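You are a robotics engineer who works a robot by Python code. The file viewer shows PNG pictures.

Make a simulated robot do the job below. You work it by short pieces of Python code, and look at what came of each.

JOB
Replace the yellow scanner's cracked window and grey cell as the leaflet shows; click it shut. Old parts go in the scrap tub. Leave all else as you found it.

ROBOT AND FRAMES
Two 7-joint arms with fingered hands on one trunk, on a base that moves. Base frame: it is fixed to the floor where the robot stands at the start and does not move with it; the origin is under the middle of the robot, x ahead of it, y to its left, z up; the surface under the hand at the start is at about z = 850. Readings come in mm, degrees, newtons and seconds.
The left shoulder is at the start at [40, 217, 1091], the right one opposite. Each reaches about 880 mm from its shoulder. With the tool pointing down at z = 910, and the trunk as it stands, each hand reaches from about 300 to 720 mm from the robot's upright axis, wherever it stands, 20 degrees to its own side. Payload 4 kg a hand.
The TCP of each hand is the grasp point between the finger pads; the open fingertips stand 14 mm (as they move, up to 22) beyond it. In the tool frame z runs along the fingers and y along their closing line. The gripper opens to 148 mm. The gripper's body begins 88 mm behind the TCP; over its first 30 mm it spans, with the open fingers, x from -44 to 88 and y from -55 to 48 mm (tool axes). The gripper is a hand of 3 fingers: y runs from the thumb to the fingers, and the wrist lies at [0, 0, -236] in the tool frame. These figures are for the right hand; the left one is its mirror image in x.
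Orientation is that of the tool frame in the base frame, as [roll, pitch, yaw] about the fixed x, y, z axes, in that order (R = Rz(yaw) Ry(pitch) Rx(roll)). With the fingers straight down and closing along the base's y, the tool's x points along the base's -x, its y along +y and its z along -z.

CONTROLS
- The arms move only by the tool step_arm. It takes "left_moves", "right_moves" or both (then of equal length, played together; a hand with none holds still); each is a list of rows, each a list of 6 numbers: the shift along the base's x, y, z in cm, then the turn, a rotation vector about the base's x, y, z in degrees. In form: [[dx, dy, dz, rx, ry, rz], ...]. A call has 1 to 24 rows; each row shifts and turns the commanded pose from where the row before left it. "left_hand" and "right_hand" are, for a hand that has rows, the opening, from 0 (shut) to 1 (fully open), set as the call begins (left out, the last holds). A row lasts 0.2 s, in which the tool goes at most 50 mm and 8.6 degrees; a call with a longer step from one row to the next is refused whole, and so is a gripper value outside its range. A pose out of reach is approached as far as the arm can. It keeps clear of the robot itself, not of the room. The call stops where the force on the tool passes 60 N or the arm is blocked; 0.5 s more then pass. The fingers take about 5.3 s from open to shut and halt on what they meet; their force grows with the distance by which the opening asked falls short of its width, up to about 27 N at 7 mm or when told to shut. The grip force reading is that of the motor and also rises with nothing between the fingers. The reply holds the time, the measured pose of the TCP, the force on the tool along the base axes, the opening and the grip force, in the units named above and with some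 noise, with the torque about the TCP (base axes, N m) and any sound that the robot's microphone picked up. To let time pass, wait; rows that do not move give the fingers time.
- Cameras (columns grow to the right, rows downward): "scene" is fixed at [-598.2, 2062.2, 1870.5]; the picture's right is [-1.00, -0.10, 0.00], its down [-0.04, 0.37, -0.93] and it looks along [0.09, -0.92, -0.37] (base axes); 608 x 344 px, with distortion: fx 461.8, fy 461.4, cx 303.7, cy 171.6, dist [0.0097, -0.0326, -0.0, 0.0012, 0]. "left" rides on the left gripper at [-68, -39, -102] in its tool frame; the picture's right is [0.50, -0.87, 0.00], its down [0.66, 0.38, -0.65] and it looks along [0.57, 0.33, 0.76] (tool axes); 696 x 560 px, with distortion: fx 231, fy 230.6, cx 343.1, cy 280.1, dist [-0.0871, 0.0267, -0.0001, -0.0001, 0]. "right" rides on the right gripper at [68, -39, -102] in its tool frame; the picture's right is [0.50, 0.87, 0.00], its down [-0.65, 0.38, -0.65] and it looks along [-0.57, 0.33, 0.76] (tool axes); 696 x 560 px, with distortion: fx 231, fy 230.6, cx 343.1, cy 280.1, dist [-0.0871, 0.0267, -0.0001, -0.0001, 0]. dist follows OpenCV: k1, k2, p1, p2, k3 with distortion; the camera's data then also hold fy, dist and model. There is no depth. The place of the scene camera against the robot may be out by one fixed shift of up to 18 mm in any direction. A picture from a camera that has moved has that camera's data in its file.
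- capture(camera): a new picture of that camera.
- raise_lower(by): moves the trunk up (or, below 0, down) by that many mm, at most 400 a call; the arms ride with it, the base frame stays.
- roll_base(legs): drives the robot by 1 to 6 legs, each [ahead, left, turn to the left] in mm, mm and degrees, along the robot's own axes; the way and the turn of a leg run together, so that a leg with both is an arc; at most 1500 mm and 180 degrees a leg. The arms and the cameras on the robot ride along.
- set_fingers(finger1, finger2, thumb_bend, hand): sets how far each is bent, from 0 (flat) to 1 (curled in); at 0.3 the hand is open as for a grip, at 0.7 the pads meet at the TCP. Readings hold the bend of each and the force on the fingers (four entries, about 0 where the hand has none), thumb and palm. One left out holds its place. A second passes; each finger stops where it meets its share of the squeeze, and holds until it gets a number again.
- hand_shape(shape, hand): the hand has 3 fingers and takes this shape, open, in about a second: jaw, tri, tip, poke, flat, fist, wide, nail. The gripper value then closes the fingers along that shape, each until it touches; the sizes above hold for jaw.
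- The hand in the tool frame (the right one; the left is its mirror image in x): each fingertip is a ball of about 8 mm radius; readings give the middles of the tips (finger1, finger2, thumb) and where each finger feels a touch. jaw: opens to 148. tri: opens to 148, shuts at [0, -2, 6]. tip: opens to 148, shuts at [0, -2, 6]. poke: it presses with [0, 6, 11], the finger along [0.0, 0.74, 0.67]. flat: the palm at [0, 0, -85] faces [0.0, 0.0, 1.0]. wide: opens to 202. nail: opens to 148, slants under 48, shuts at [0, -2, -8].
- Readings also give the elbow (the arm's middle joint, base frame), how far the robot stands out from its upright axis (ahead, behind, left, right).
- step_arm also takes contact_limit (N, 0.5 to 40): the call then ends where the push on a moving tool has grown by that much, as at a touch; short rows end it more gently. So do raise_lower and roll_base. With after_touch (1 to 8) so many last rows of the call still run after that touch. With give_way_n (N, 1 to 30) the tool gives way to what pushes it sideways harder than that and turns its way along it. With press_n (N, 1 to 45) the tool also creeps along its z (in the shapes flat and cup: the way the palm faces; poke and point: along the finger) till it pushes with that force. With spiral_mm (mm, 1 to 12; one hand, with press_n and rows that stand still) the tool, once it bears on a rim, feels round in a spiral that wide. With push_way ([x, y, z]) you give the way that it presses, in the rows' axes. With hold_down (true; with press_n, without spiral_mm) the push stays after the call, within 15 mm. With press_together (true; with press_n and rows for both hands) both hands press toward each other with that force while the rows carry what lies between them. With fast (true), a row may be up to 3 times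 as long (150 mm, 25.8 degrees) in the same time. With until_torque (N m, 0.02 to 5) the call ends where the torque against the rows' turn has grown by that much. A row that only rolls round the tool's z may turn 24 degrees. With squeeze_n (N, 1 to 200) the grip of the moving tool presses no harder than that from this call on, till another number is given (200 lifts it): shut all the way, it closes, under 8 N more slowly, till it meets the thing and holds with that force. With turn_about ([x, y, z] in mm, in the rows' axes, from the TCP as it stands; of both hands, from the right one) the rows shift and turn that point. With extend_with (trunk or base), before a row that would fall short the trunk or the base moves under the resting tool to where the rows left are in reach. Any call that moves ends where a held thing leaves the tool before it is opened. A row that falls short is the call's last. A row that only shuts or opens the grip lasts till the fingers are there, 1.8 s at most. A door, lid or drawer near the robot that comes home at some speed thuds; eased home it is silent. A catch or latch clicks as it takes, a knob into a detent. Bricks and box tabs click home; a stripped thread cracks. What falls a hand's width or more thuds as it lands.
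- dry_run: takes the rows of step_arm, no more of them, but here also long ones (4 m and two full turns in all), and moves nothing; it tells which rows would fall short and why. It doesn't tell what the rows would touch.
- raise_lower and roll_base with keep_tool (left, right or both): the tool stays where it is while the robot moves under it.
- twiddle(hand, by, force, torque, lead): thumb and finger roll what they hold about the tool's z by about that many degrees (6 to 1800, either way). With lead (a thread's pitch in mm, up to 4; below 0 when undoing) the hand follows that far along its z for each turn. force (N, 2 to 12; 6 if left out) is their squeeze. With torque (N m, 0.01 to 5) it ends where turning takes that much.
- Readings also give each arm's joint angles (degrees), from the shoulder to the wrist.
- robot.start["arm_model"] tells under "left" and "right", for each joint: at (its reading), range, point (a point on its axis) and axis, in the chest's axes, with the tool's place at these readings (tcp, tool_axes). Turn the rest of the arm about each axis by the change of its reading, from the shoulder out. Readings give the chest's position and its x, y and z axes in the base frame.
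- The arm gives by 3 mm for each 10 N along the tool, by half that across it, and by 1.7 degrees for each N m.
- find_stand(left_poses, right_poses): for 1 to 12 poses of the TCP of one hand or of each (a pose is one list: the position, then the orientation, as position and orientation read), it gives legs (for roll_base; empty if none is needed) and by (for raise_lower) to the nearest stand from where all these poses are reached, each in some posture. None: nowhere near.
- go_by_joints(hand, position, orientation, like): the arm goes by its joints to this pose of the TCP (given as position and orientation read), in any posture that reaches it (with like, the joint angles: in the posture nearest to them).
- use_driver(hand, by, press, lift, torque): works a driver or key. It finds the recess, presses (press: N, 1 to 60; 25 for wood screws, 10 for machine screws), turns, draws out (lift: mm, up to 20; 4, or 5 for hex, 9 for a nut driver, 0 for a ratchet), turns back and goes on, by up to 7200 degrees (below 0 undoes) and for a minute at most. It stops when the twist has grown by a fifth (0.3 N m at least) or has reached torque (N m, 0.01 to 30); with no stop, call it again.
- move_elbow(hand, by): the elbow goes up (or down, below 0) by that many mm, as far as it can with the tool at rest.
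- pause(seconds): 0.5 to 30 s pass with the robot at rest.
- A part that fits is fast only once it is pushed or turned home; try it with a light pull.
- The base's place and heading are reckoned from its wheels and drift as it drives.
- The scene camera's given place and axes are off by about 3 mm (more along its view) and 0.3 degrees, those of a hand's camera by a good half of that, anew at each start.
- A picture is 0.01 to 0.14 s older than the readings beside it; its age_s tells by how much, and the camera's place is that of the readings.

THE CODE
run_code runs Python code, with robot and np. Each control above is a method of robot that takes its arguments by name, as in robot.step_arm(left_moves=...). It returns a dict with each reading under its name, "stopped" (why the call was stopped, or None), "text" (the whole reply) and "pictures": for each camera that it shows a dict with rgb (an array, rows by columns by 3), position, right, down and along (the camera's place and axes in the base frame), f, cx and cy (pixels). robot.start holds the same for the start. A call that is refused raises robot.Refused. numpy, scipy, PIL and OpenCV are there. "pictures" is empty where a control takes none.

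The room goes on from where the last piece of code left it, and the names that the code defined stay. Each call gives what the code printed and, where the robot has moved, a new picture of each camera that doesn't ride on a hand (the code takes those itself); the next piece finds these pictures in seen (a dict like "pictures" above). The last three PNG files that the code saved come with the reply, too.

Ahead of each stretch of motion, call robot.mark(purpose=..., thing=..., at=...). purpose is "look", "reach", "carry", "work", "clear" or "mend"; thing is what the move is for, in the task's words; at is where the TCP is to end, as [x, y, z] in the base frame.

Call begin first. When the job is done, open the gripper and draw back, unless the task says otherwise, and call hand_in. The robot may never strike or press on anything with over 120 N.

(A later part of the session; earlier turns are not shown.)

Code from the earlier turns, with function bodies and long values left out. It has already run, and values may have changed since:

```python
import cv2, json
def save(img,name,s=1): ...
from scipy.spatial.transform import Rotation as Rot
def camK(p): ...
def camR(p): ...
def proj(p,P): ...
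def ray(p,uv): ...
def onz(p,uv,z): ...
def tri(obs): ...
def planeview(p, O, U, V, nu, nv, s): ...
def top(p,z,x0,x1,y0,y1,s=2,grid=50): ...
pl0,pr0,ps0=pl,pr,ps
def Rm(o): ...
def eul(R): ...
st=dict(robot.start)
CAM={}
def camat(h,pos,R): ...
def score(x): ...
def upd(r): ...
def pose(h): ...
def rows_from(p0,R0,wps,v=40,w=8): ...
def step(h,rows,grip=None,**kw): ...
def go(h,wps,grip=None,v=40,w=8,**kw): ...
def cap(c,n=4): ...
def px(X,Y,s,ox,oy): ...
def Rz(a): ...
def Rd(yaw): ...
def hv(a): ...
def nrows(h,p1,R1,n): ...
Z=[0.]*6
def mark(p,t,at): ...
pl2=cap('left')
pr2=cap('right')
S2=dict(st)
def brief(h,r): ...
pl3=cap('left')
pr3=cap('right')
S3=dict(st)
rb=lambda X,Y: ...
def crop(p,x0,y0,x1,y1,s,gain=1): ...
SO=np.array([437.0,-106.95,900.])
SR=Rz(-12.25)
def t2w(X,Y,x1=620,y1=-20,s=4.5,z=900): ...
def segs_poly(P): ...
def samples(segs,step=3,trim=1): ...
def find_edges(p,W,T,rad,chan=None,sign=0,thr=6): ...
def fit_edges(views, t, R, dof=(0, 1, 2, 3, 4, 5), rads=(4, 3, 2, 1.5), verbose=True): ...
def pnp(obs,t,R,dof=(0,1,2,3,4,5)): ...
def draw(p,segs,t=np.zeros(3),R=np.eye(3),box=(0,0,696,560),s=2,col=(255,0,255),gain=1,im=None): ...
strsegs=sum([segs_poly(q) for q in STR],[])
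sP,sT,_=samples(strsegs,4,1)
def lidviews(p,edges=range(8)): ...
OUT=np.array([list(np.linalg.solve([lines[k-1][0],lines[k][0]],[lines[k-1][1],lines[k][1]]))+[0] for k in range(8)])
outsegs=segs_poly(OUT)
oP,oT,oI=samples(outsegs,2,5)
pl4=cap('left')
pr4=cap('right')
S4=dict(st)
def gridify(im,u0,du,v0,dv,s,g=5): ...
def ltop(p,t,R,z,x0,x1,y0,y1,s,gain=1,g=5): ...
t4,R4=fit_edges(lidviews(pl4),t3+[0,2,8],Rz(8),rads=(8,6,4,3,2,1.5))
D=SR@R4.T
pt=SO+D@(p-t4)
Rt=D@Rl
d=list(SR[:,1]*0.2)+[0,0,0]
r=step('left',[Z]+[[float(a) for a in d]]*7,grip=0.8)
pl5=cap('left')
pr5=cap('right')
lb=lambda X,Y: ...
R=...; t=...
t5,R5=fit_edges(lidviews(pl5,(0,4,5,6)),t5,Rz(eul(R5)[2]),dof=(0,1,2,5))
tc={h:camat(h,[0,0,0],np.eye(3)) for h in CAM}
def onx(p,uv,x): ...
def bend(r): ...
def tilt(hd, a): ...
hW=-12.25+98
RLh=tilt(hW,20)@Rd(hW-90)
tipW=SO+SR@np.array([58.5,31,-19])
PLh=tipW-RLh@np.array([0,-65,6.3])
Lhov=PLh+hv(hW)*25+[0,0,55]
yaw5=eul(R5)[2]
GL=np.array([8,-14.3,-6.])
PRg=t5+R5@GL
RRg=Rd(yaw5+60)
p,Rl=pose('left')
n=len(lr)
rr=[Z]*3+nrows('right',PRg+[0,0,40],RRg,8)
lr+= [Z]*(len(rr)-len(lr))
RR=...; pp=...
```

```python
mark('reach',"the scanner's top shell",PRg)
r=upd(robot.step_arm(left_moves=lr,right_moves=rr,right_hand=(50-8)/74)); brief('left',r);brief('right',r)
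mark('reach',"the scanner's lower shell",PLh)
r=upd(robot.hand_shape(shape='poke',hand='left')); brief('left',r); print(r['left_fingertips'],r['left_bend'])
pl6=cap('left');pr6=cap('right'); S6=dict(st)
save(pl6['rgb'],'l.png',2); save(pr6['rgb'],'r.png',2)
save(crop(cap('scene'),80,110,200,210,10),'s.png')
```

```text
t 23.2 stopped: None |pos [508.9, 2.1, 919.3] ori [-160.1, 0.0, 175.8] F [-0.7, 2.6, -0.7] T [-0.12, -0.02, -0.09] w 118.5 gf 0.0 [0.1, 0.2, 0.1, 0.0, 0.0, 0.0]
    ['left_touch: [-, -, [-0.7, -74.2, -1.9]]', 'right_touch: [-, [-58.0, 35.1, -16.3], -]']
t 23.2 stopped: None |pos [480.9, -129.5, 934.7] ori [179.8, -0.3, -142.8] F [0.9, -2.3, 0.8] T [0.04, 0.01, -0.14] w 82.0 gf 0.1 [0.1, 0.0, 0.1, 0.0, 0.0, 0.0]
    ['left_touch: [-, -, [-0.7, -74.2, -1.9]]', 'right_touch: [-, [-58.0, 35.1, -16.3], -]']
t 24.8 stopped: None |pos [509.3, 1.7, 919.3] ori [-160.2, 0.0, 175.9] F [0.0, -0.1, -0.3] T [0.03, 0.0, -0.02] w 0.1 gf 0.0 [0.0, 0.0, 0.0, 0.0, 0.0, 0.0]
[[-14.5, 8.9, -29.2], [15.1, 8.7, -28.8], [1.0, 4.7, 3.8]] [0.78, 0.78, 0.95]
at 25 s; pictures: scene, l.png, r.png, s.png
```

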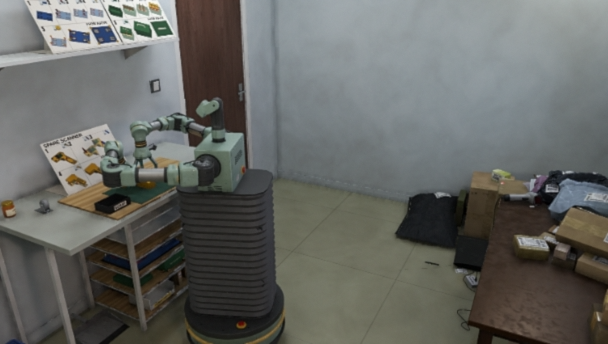

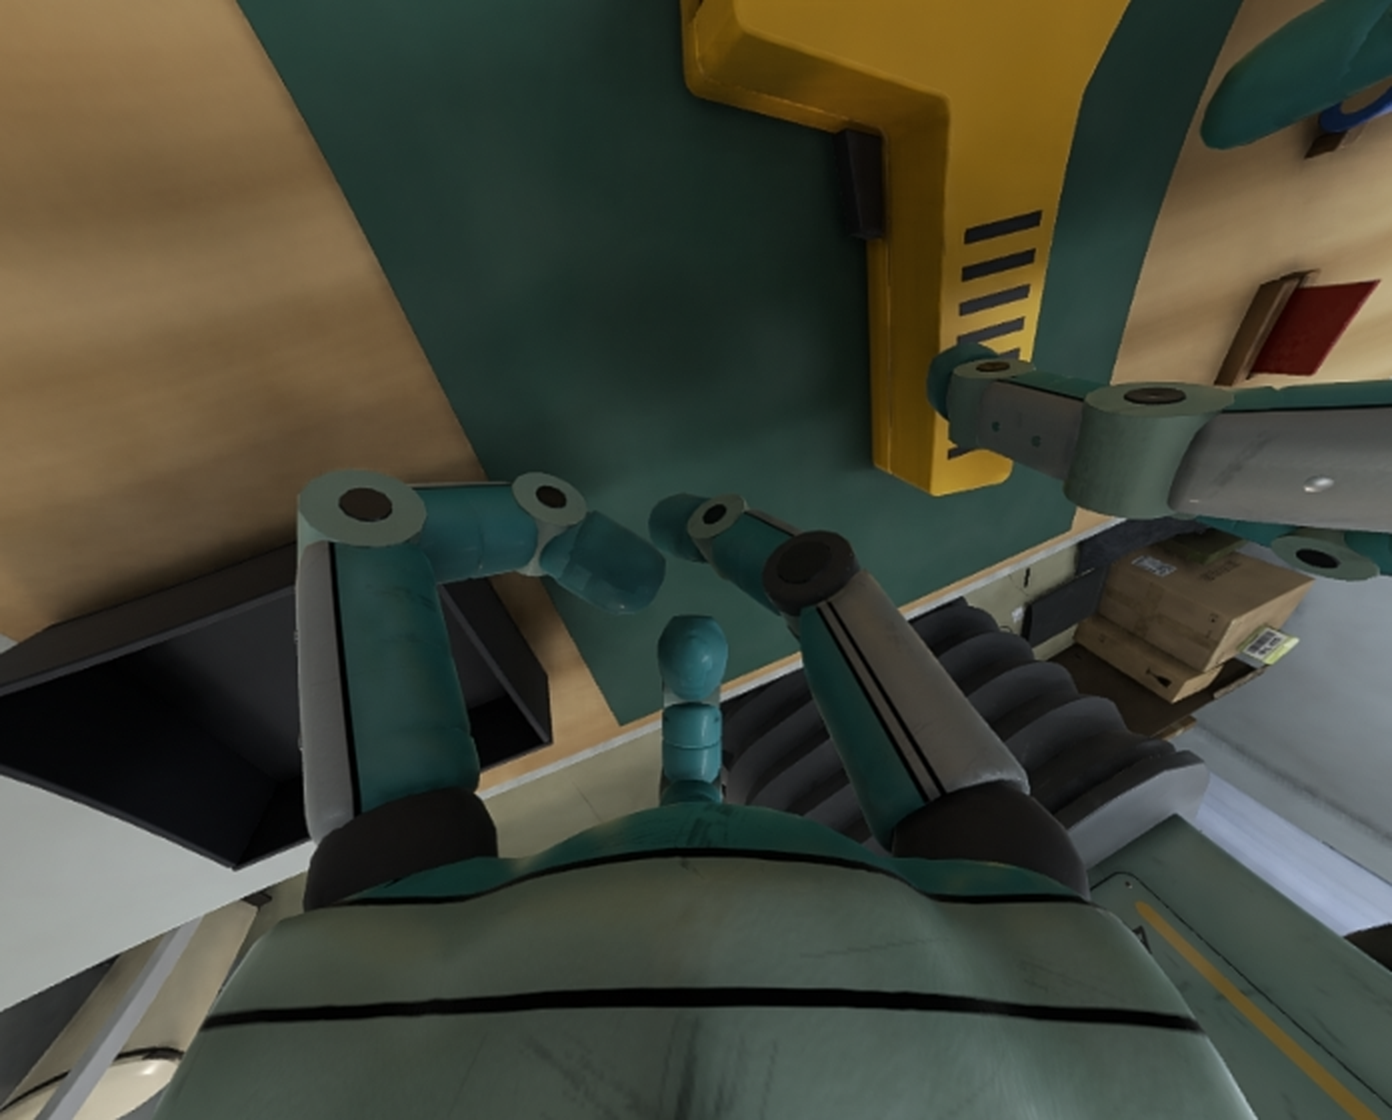

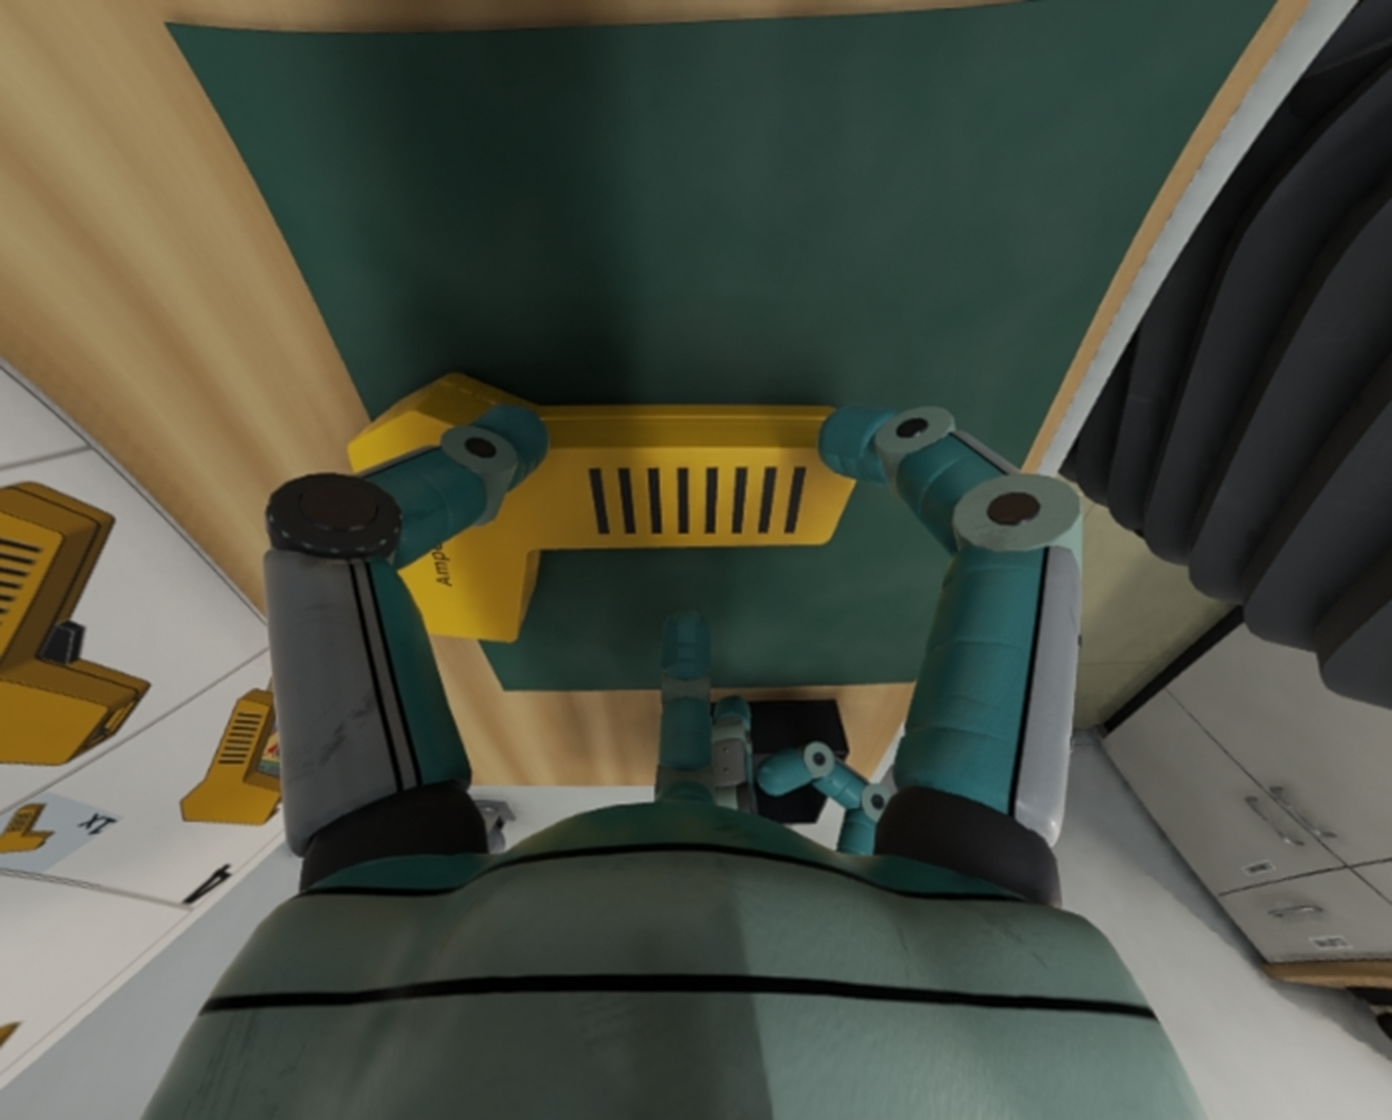

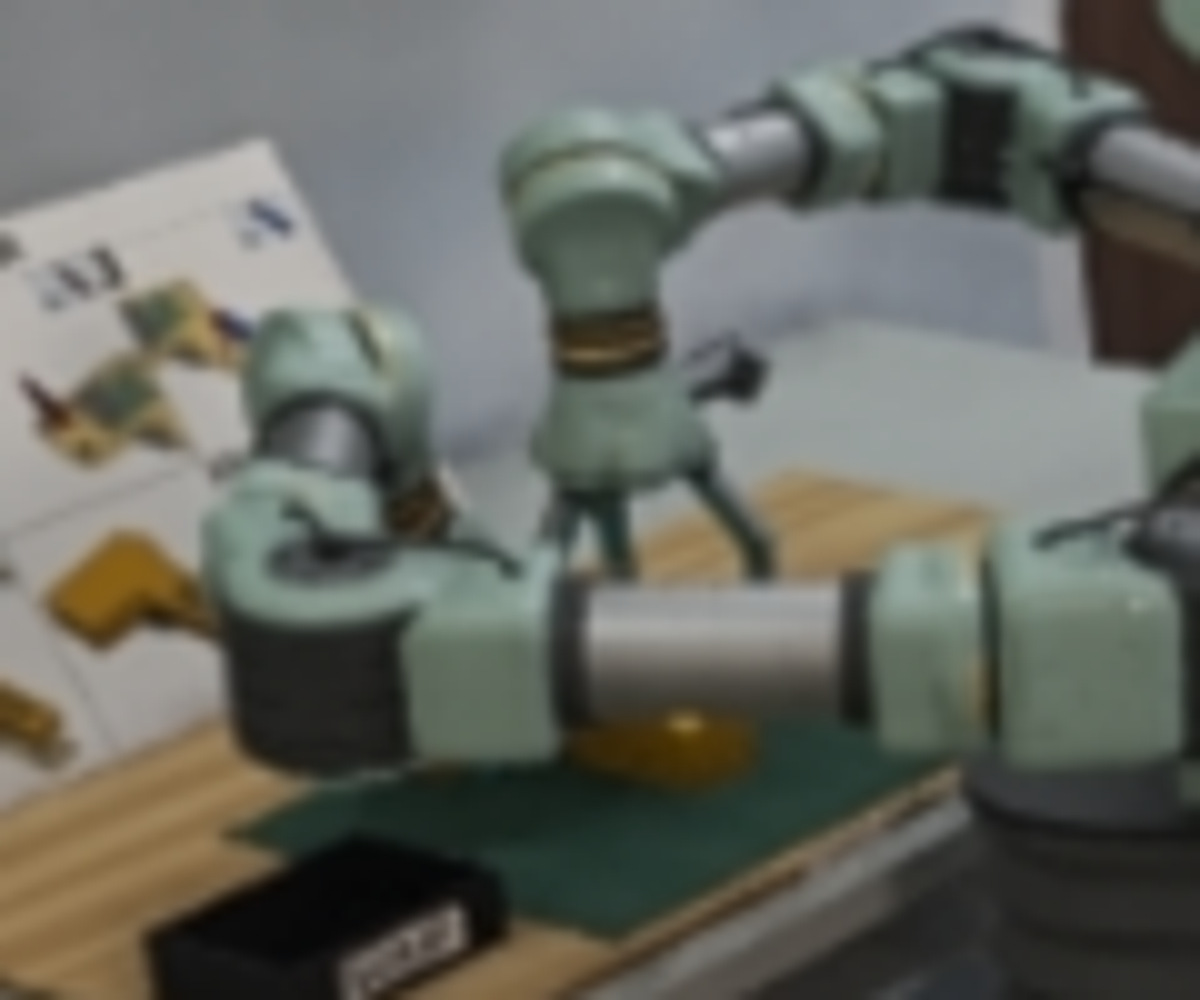

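```python
fit_edges(lidviews(pr6,(4,5,6,7,0)),t5+[1,1,0],R5,dof=(0,1,2,5),rads=(3,3,2,1.5))
fit_edges(lidviews(pl6,(3,4,5,6,7)),t5,R5,dof=(0,1,2,5),rads=(3,3,2,1.5))
FD={'right':[30,150,-90],'left':[150,30,-90]}
def chain(r,z=6):
    if z<-15: return [(38,-86),(66,-47),(40,-24),(r,z)]
    kn=np.interp(r,[-5,8,22,48,67,82],[33,43,53,65.6,69.3,65.8]); kz=np.interp(r,[-5,22,48,67],[-38,-43.5,-47,-48.5])
    dj=np.interp(r,[-5,22,48,67,82],[12,34,53.7,68.5,78.8])
    return [(38,-86),(kn,kz),(dj,-16),(r,z)]
def spheres(h,pos,R,rs):
    S=[]
    for a,rz in zip(FD[h],rs):
        c=chain(*rz) if isinstance(rz,tuple) else chain(rz)
        P=[hv(a)*q[0]+[0,0,q[1]] for q in c]
        for i,(ra,rb_) in enumerate([(12,11),(11,9),(9,8)]):
            for u in np.linspace(0,1,8): S.append(list(P[i]*(1-u)+P[i+1]*u)+[ra*(1-u)+rb_*u])
    for z in(-98,-112,-126):
        for a in range(0,360,15): S.append(list(hv(a)*36+[0,0,z])+[13])
    for z in(-150,-170,-190): S.append([0,0,z,35])
    S.append([0,0,-236,60])
    sx=1 if h=='right' else -1
    S+= [[sx*76,-44,-112,18],[sx*55,-32,-130,12]]
    S=np.array(S); return pos+S[:,:3]@R.T,S[:,3]
def clear2(A,B):
    d=np.linalg.norm(A[0][:,None]-B[0][None],axis=2)-A[1][:,None]-B[1][None]; i,j=np.unravel_index(d.argmin(),d.shape); return round(d.min(),1),i,j
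def clear_prism(A,poly,z0,z1,t,R,skip=()):
    Q=(A[0]-t)@R; out=[]
    for i,(q,rad) in enumerate(zip(Q,A[1])):
        dxy=-cv2.pointPolygonTest(poly[:,:2].astype(np.float32),(float(q[0]),float(q[1])),True); dz=max(q[2]-z1,z0-q[2])
        out.append(999 if i in skip else (np.hypot(max(dxy,0),max(dz,0))+min(max(dxy,dz),0)-rad))
    return round(min(out),1),int(np.argmin(out))
CURL=(17,-29)
for hs in (90,100,110):
  for tl_,rt in ((20,65),(25,55),(30,45),(15,75),(25,65)):
    hW=-12.25+hs; RL=tilt(hW,tl_)@Rd(hW-90); PL=tipW-RL@np.array([0,-rt,6.3])
    A=spheres('left',PL,RL,[CURL,CURL,rt])
    res=[clear2(A,spheres('right',SO+SR@GL+[0,0,dz],Rd(47.75),[28,42,28]))[0] for dz in(0,15,30)]
    print(hs,tl_,rt,'hands',res,'lid',[clear_prism(A,OUT,-24+dz,dz,SO,SR,skip=range(64,72)) for dz in(0,15,30)],'mat',(A[0][:,2]-A[1]-864)[:64].min().round(1))
```

```text
fit [ 483.38 -114.89  897.85] [  0.     0.   -22.48] n 284 med 0.16
fit [ 479.2  -116.23  900.69] [  0.     0.   -22.41] n 209 med 0.18
90 20 65 hands [np.float64(28.6), np.float64(30.1), np.float64(32.1)] lid [(np.float64(3.6), 63), (np.float64(3.3), 63), (np.float64(3.5), 62)] mat 7.4
90 25 55 hands [np.float64(28.4), np.float64(29.8), np.float64(31.4)] lid [(np.float64(3.6), 63), (np.float64(3.3), 61), (np.float64(3.3), 58)] mat 3.8
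90 30 45 hands [np.float64(28.4), np.float64(29.5), np.float64(31.0)] lid [(np.float64(3.8), 63), (np.float64(3.1), 61), (np.float64(2.8), 58)] mat 1.7
90 15 75 hands [np.float64(29.3), np.float64(31.3), np.float64(34.0)] lid [(np.float64(3.8), 63), (np.float64(3.6), 63), (np.float64(4.0), 62)] mat 12.7
90 25 65 hands [np.float64(29.1), np.float64(30.9), np.float64(33.4)] lid [(np.float64(4.1), 63), (np.float64(3.9), 63), (np.float64(4.2), 62)] mat -0.5
100 20 65 hands [np.float64(24.4), np.float64(26.1), np.float64(26.6)] lid [(np.float64(4.5), 63), (np.float64(4.3), 63), (np.float64(4.6), 62)] mat 7.4
100 25 55 hands [np.float64(24.5), np.float64(25.7), np.float64(25.3)] lid [(np.float64(4.5), 63), (np.float64(4.2), 63), (np.float64(4.3), 62)] mat 3.8
100 30 45 hands [np.float64(24.6), np.float64(24.5), np.float64(24.2)] lid [(np.float64(4.6), 63), (np.float64(4.2), 63), (np.float64(4.2), 62)] mat 1.7
100 15 75 hands [np.float64(24.8), np.float64(27.0), np.float64(28.1)] lid [(np.float64(4.9), 63), (np.float64(4.7), 63), (np.float64(5.2), 63)] mat 12.7
100 25 65 hands [np.float64(24.8), np.float64(27.3), np.float64(30.2)] lid [(np.float64(5.3), 63), (np.float64(5.1), 63), (np.float64(5.7), 62)] mat -0.5
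110 20 65 hands [np.float64(19.3), np.float64(19.0), np.float64(17.3)] lid [(np.float64(5.3), 63), (np.float64(5.1), 63), (np.float64(5.5), 63)] mat 7.4
110 25 55 hands [np.float64(19.5), np.float64(17.1), np.float64(16.0)] lid [(np.float64(5.3), 63), (np.float64(5.0), 63), (np.float64(5.3), 62)] mat 3.8
110 30 45 hands [np.float64(19.7), np.float64(15.4), np.float64(14.9)] lid [(np.float64(5.4), 63), (np.float64(5.0), 63), (np.float64(5.1), 62)] mat 1.7
110 15 75 hands [np.float64(19.2), np.float64(20.6), np.float64(18.8)] lid [(np.float64(5.9), 63), (np.float64(5.7), 63), (np.float64(6.2), 63)] mat 12.7
110 25 65 hands [np.float64(19.3), np.float64(21.6), np.float64(24.2)] lid [(np.float64(6.4), 63), (np.float64(6.3), 63), (np.float64(6.8), 63)] mat -0.5
at 25 s; pictures: none, as the robot has not moved
```

```python
tS=np.array([483.4,-115,898.5]);RS=Rz(-22.5)
PRg=tS+RS@GL; RRg=Rd(-22.5+60)
mark('reach',"the scanner's top shell",PRg)
r=go('right',[(PRg,RRg)],v=14)
def fing(h,r1=None,r2=None,rt=None):
    a={k:float(bend(v)) for k,v in(('finger1',r1),('finger2',r2),('thumb_bend',rt)) if v is not None}
    r=upd(robot.set_fingers(hand=h,**a)); brief(h,r); print('   tips',r[h+'_fingertips'],r[h+'_bend']); return r
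r=fing('right',25,33,25)
pl7=cap('left');pr7=cap('right'); S7=dict(st)
save(pl7['rgb'],'l.png',2); save(pr7['rgb'],'r.png',2)
```

```text
t 26.1 stopped: None |pos [486.4, -130.5, 891.4] ori [179.9, 0.2, -142.7] F [0.2, -0.8, 0.8] T [0.01, 0.0, 0.0] w 84.0 gf 0.0 [0.0, 0.1, 0.1, 0.1, 0.0, 0.0]
t 27.4 stopped: None |pos [485.4, -131.4, 892.8] ori [179.8, 0.3, -142.6] F [-0.7, 0.2, 1.7] T [0.17, 0.0, 0.07] w 23.0 gf 13.0 [4.5, 13.3, 0.0, 0.1, 9.0, 0.0]
    ['left_mean force: [0.0, -0.18, -0.19]', 'right_mean force: [0.08, -0.31, 0.51]', 'right_touch: [[14.1, 12.5, 5.4], [-31.7, 17.9, 7.2], [-5.1, -20.4, 4.5]]']
   tips [[19.7, 9.6, 6.4], [-36.3, 21.5, 7.3], [-0.3, -22.8, 4.1]] [0.63, 0.51, 0.61]
at 28 s; pictures: scene, l.png, r.png
```

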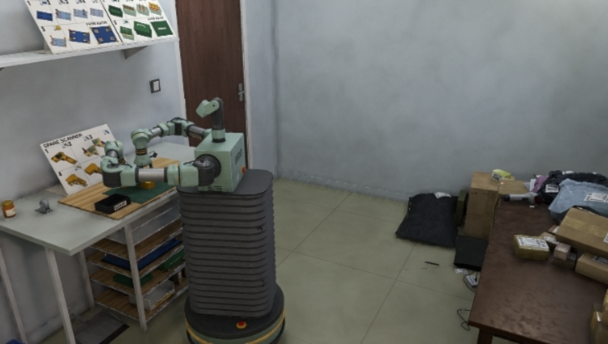

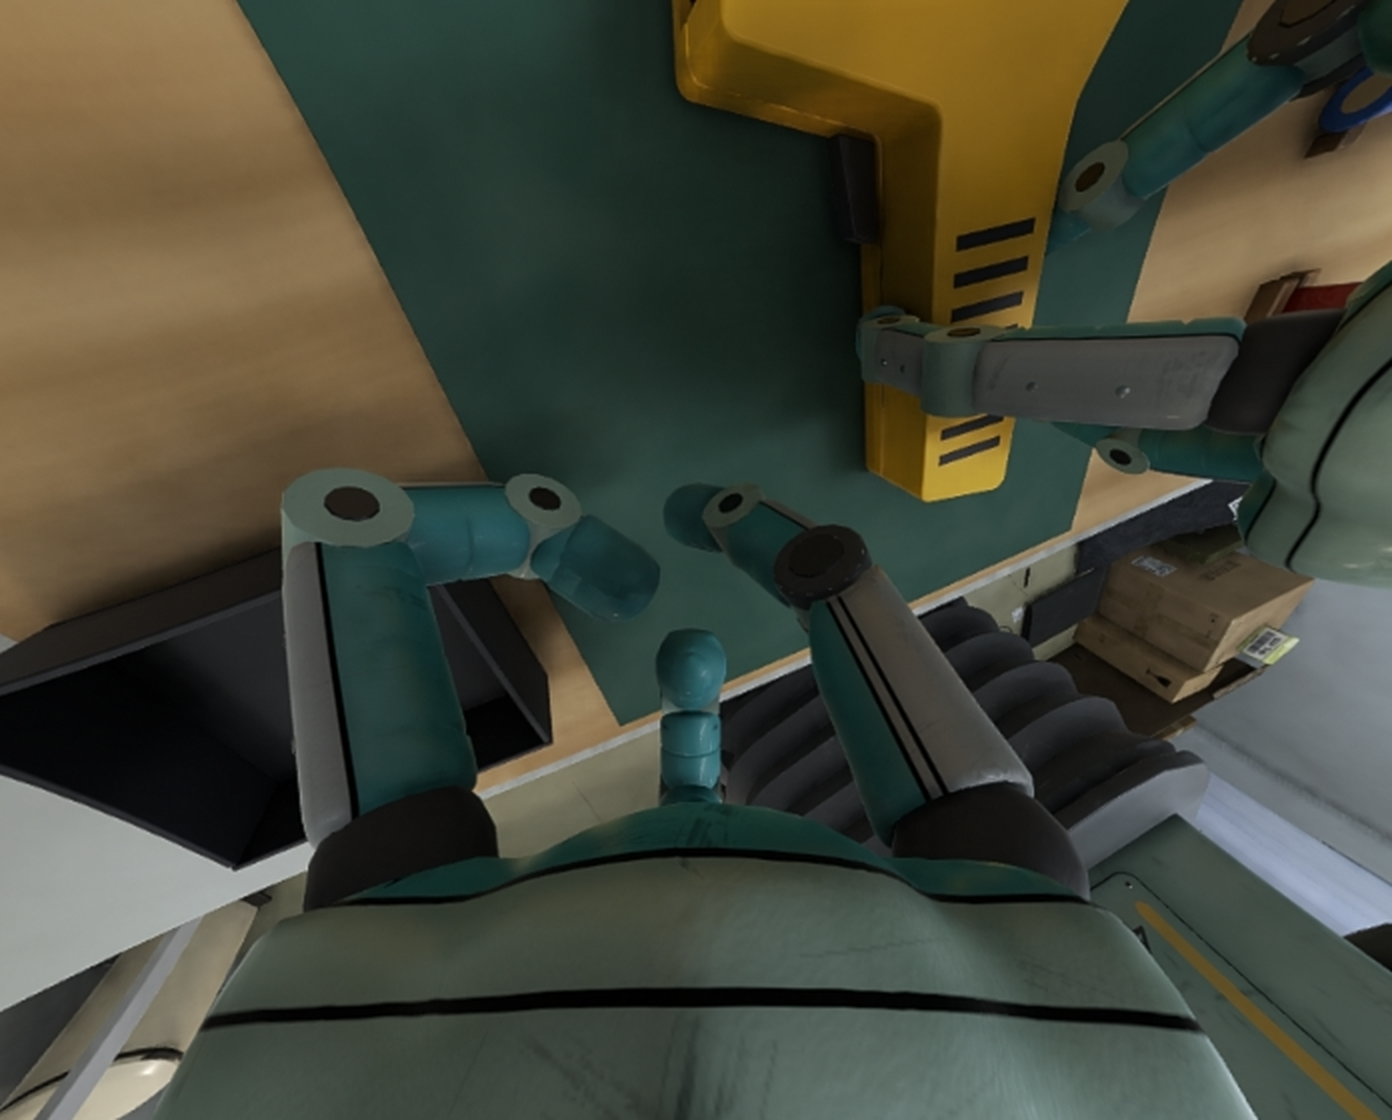

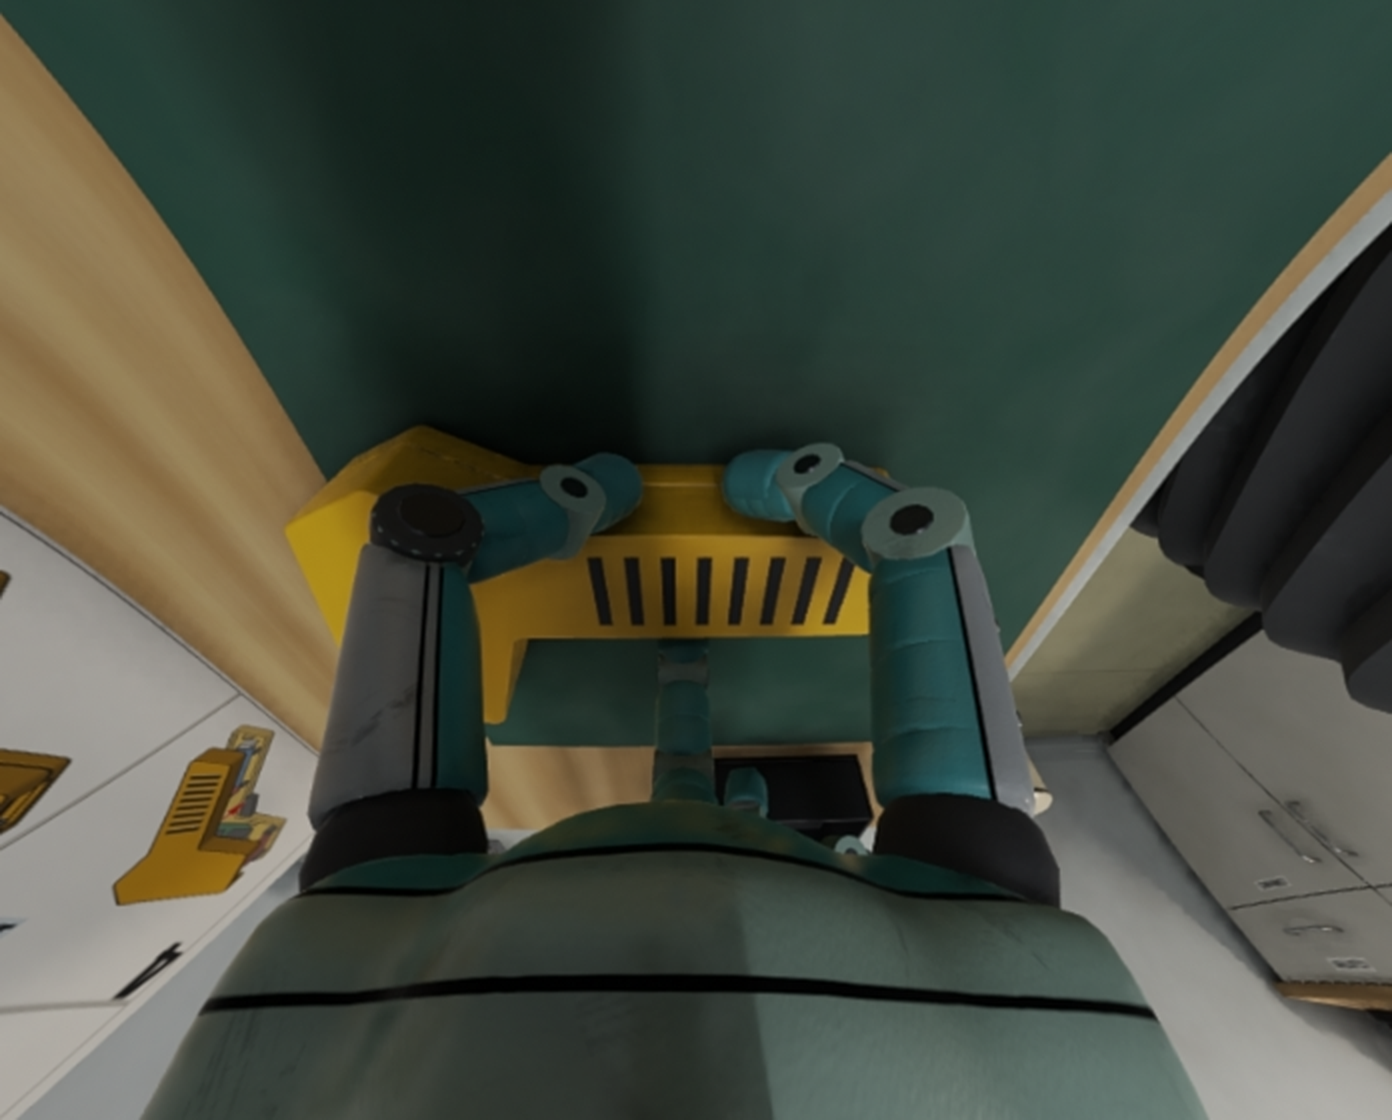

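```python
t7,R7=fit_edges(lidviews(pr7,(3,4,6,7)),tS+[-1,2,0],RS,rads=(4,3,2,1.5))
fit_edges(lidviews(pl7,(3,4,5,6,7)),[478,-113,900.7],RS,rads=(4,3,2,1.5))
p,Rr=pose('right')
D=Rz(-12.25-eul(R7)[2]); pt=np.array([439,-107.5,0])+D@(p-t7); pt[2]=p[2]
print(pt,clear2(spheres('right',pt,D@Rr,[22,42,22]),spheres('left',*pose('left'),[CURL,CURL,67])))
mark('mend','the yellow scanner',pt)
r=step('right',rows_from(p,Rr,[(p+[0,0,4],Rr),(pt+[0,0,4],D@Rr),(pt,D@Rr,2)],v=10,w=3))
mark('reach',"the scanner's lower shell",PLh)
r=fing('left',rt=67)
pl8=cap('left');pr8=cap('right'); S8=dict(st)
save(pl8['rgb'],'l.png',2); save(pr8['rgb'],'r.png',2)
```

```text
fit [ 482.09 -111.91  900.48] [ -0.9   -0.08 -22.44] n 240 med 0.12
fit [ 479.39 -112.21  901.32] [ -0.81  -0.56 -22.72] n 214 med 0.15
[ 445.71 -126.1   892.8 ] (np.float64(26.3), np.int64(31), np.int64(70))
t 29.6 stopped: None |pos [446.2, -124.6, 893.2] ori [179.9, 0.1, -132.4] F [0.7, -0.2, 1.7] T [0.19, 0.04, -0.1] w 21.2 gf 13.3 [3.0, 13.3, 0.1, 0.0, 10.8, 0.0]
    ['right_touch: [[10.3, 13.1, 5.0], [-35.5, 17.2, 7.6], [-4.6, -20.3, 4.4]]']
t 31.8 stopped: None |pos [511.6, 1.1, 919.1] ori [-160.2, 0.0, 175.9] F [-0.3, -0.4, -0.1] T [0.02, 0.01, -0.01] w 64.0 gf 0.0 [0.1, 0.0, 0.0, 0.0, 0.0, 0.0]
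    ['left_mean force: [-0.06, -0.19, 0.13]', 'right_mean force: [0.19, -0.74, 2.31]', 'right_touch: [[11.7, 13.3, 4.3], [-34.7, 16.5, 6.7], [-5.4, -20.8, 3.6]]']
   tips [[-15.5, 9.5, -32.8], [16.0, 9.1, -32.5], [0.1, -59.1, 4.9]] [0.78, 0.78, 0.34]
at 32 s; pictures: scene, l.png, r.png
```

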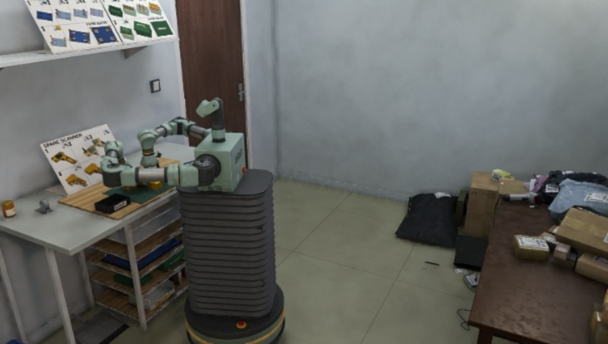

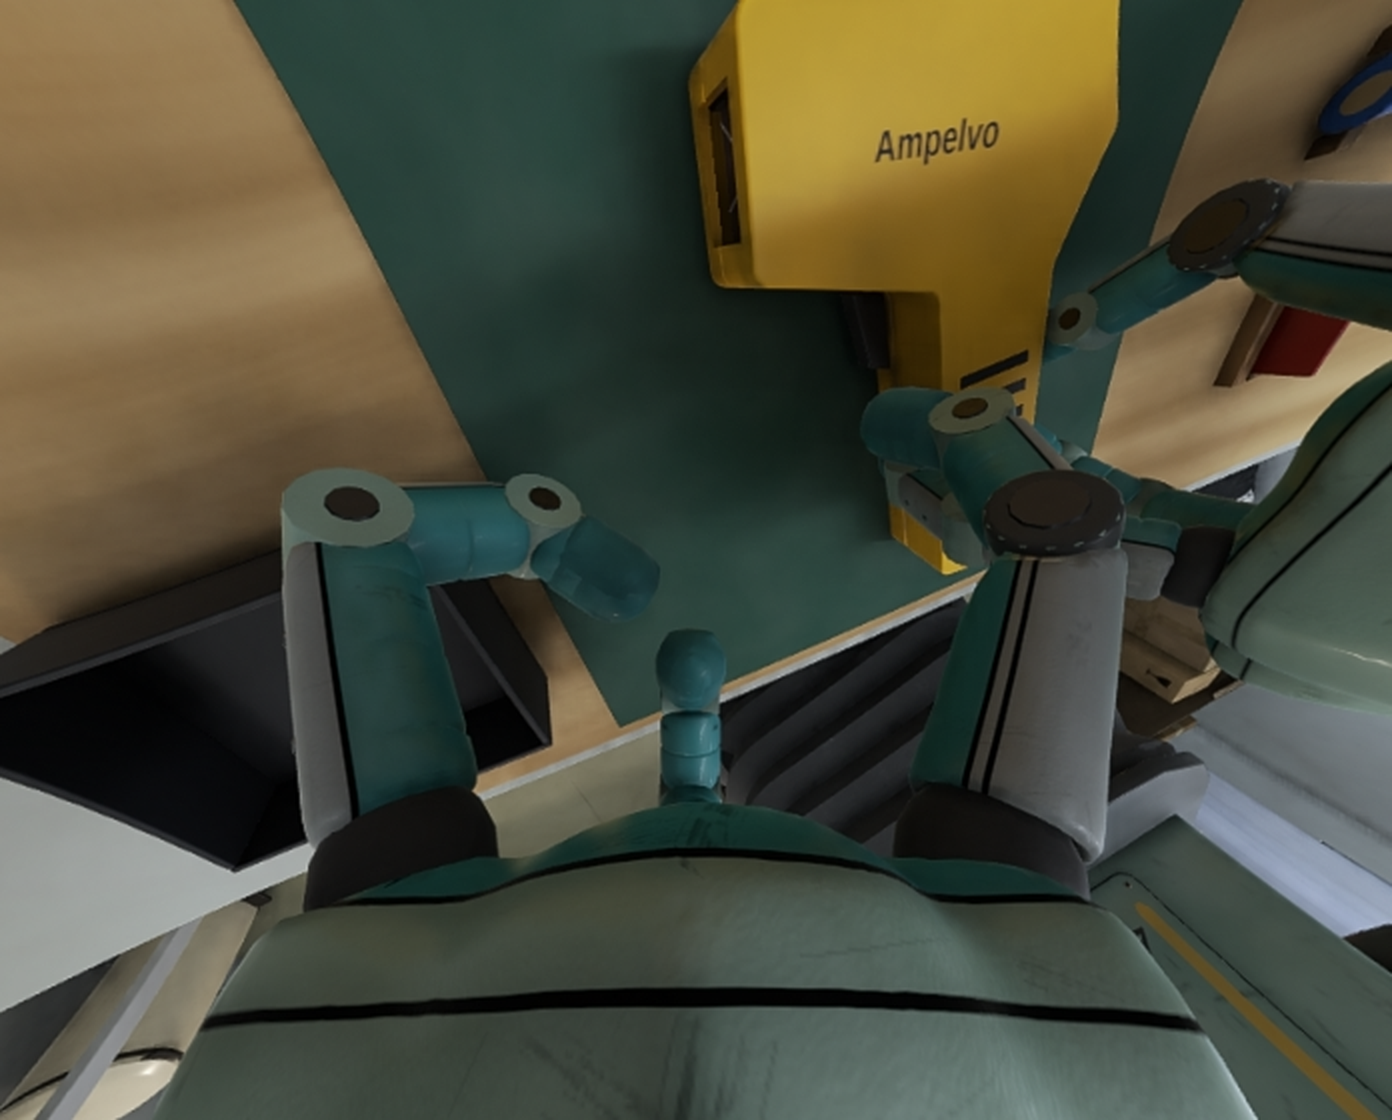

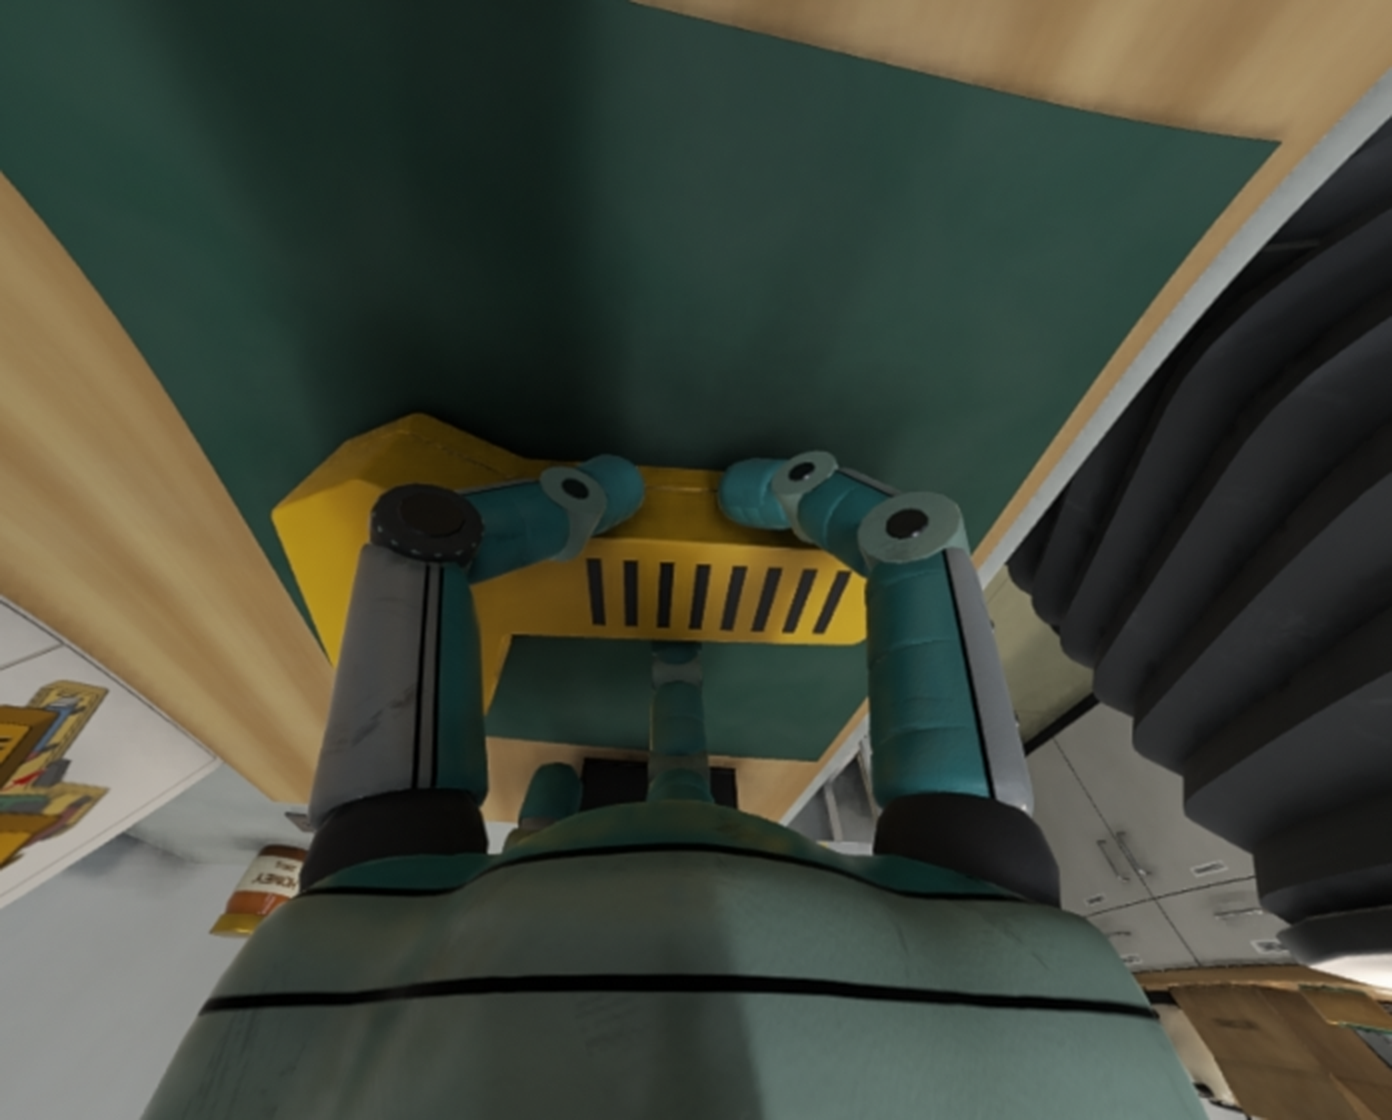

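```python
M={'left':[],'right':[]}
for S_,a,b in((robot.start,pl0,pr0),(S2,pl2,pr2),(S3,pl3,pr3),(S4,pl4,pr4),(S6,pl6,pr6),(S7,pl7,pr7),(S8,pl8,pr8)):
    for h,p in(('left',a),('right',b)):
        Rt=Rm(S_[h+'_orientation']); M[h].append(Rt.T@(p['position']-np.array(S_[h+'_position'])))
for h in M: print(h,np.mean(M[h],0),np.std(M[h],0)); tc[h]['position']=np.mean(M[h],0)
def ballsegs(c,cam,rad=8):
    d=np.array(c)-cam; L=np.linalg.norm(d); d/=L; u=np.cross(d,[0,0,1.]);u/=np.linalg.norm(u);v=np.cross(d,u)
    P=[np.array(c)-d*rad**2/L+rad*np.sqrt(1-rad**2/L**2)*(u*np.cos(a)+v*np.sin(a)) for a in np.linspace(0,2*np.pi,24,endpoint=False)]
    return segs_poly(P)
ims=[]
for h,p,S_ in(('left',pl2,S2),('right',pr6,S6)):
    q=dict(tc[h]);q['rgb']=p['rgb']
    ims.append(draw(q,sum([ballsegs(c,q['position']) for c in S_[h+'_fingertips']],[]),box=(200,185,490,345),s=4,gain=1.5))
save(np.vstack(ims),'a.png')
t8,R8=fit_edges(lidviews(pr8,(3,4,6,7)),[440,-107,900],Rz(-14),rads=(5,4,3,2,1.5))
def lidviews2(p,edges,xmin):
    m=np.isin(oI,list(edges))&(oP[:,0]>xmin); k=sP[:,0]>xmin
    return [(p,sP[k],sT[k],dict(chan=[1,.3,0],sign=-1)),(p,oP[m],oT[m],dict(chan=[1,.3,0],sign=1))]
t8l,R8l=fit_edges(lidviews2(pl8,(0,2,3,4,6,7),28),t8,R8,dof=(0,1,2,5),rads=(8,6,4,3,2,1.5))
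TRG=np.array([[38.5,21.5,-27],[41,30.5,-27],[70.5,35,-27],[66.4,21.6,-27]])
save(draw(pl8,strsegs+outsegs+segs_poly(TRG),t8l,R8l,box=(330,0,580,260),s=4,gain=1.5),'b.png')
```

```text
left [ -67.26  -38.56 -102.28] [1.16 0.59 0.36]
right [  67.06  -39.12 -103.13] [0.68 0.46 0.68]
fit [ 442.03 -104.27  900.08] [ -1.9   -0.21 -16.44] n 232 med 0.14
fit [ 438.59 -105.3   902.39] [ -1.9   -0.21 -16.88] n 118 med 0.17
at 32 s; pictures: a.png, b.png
```

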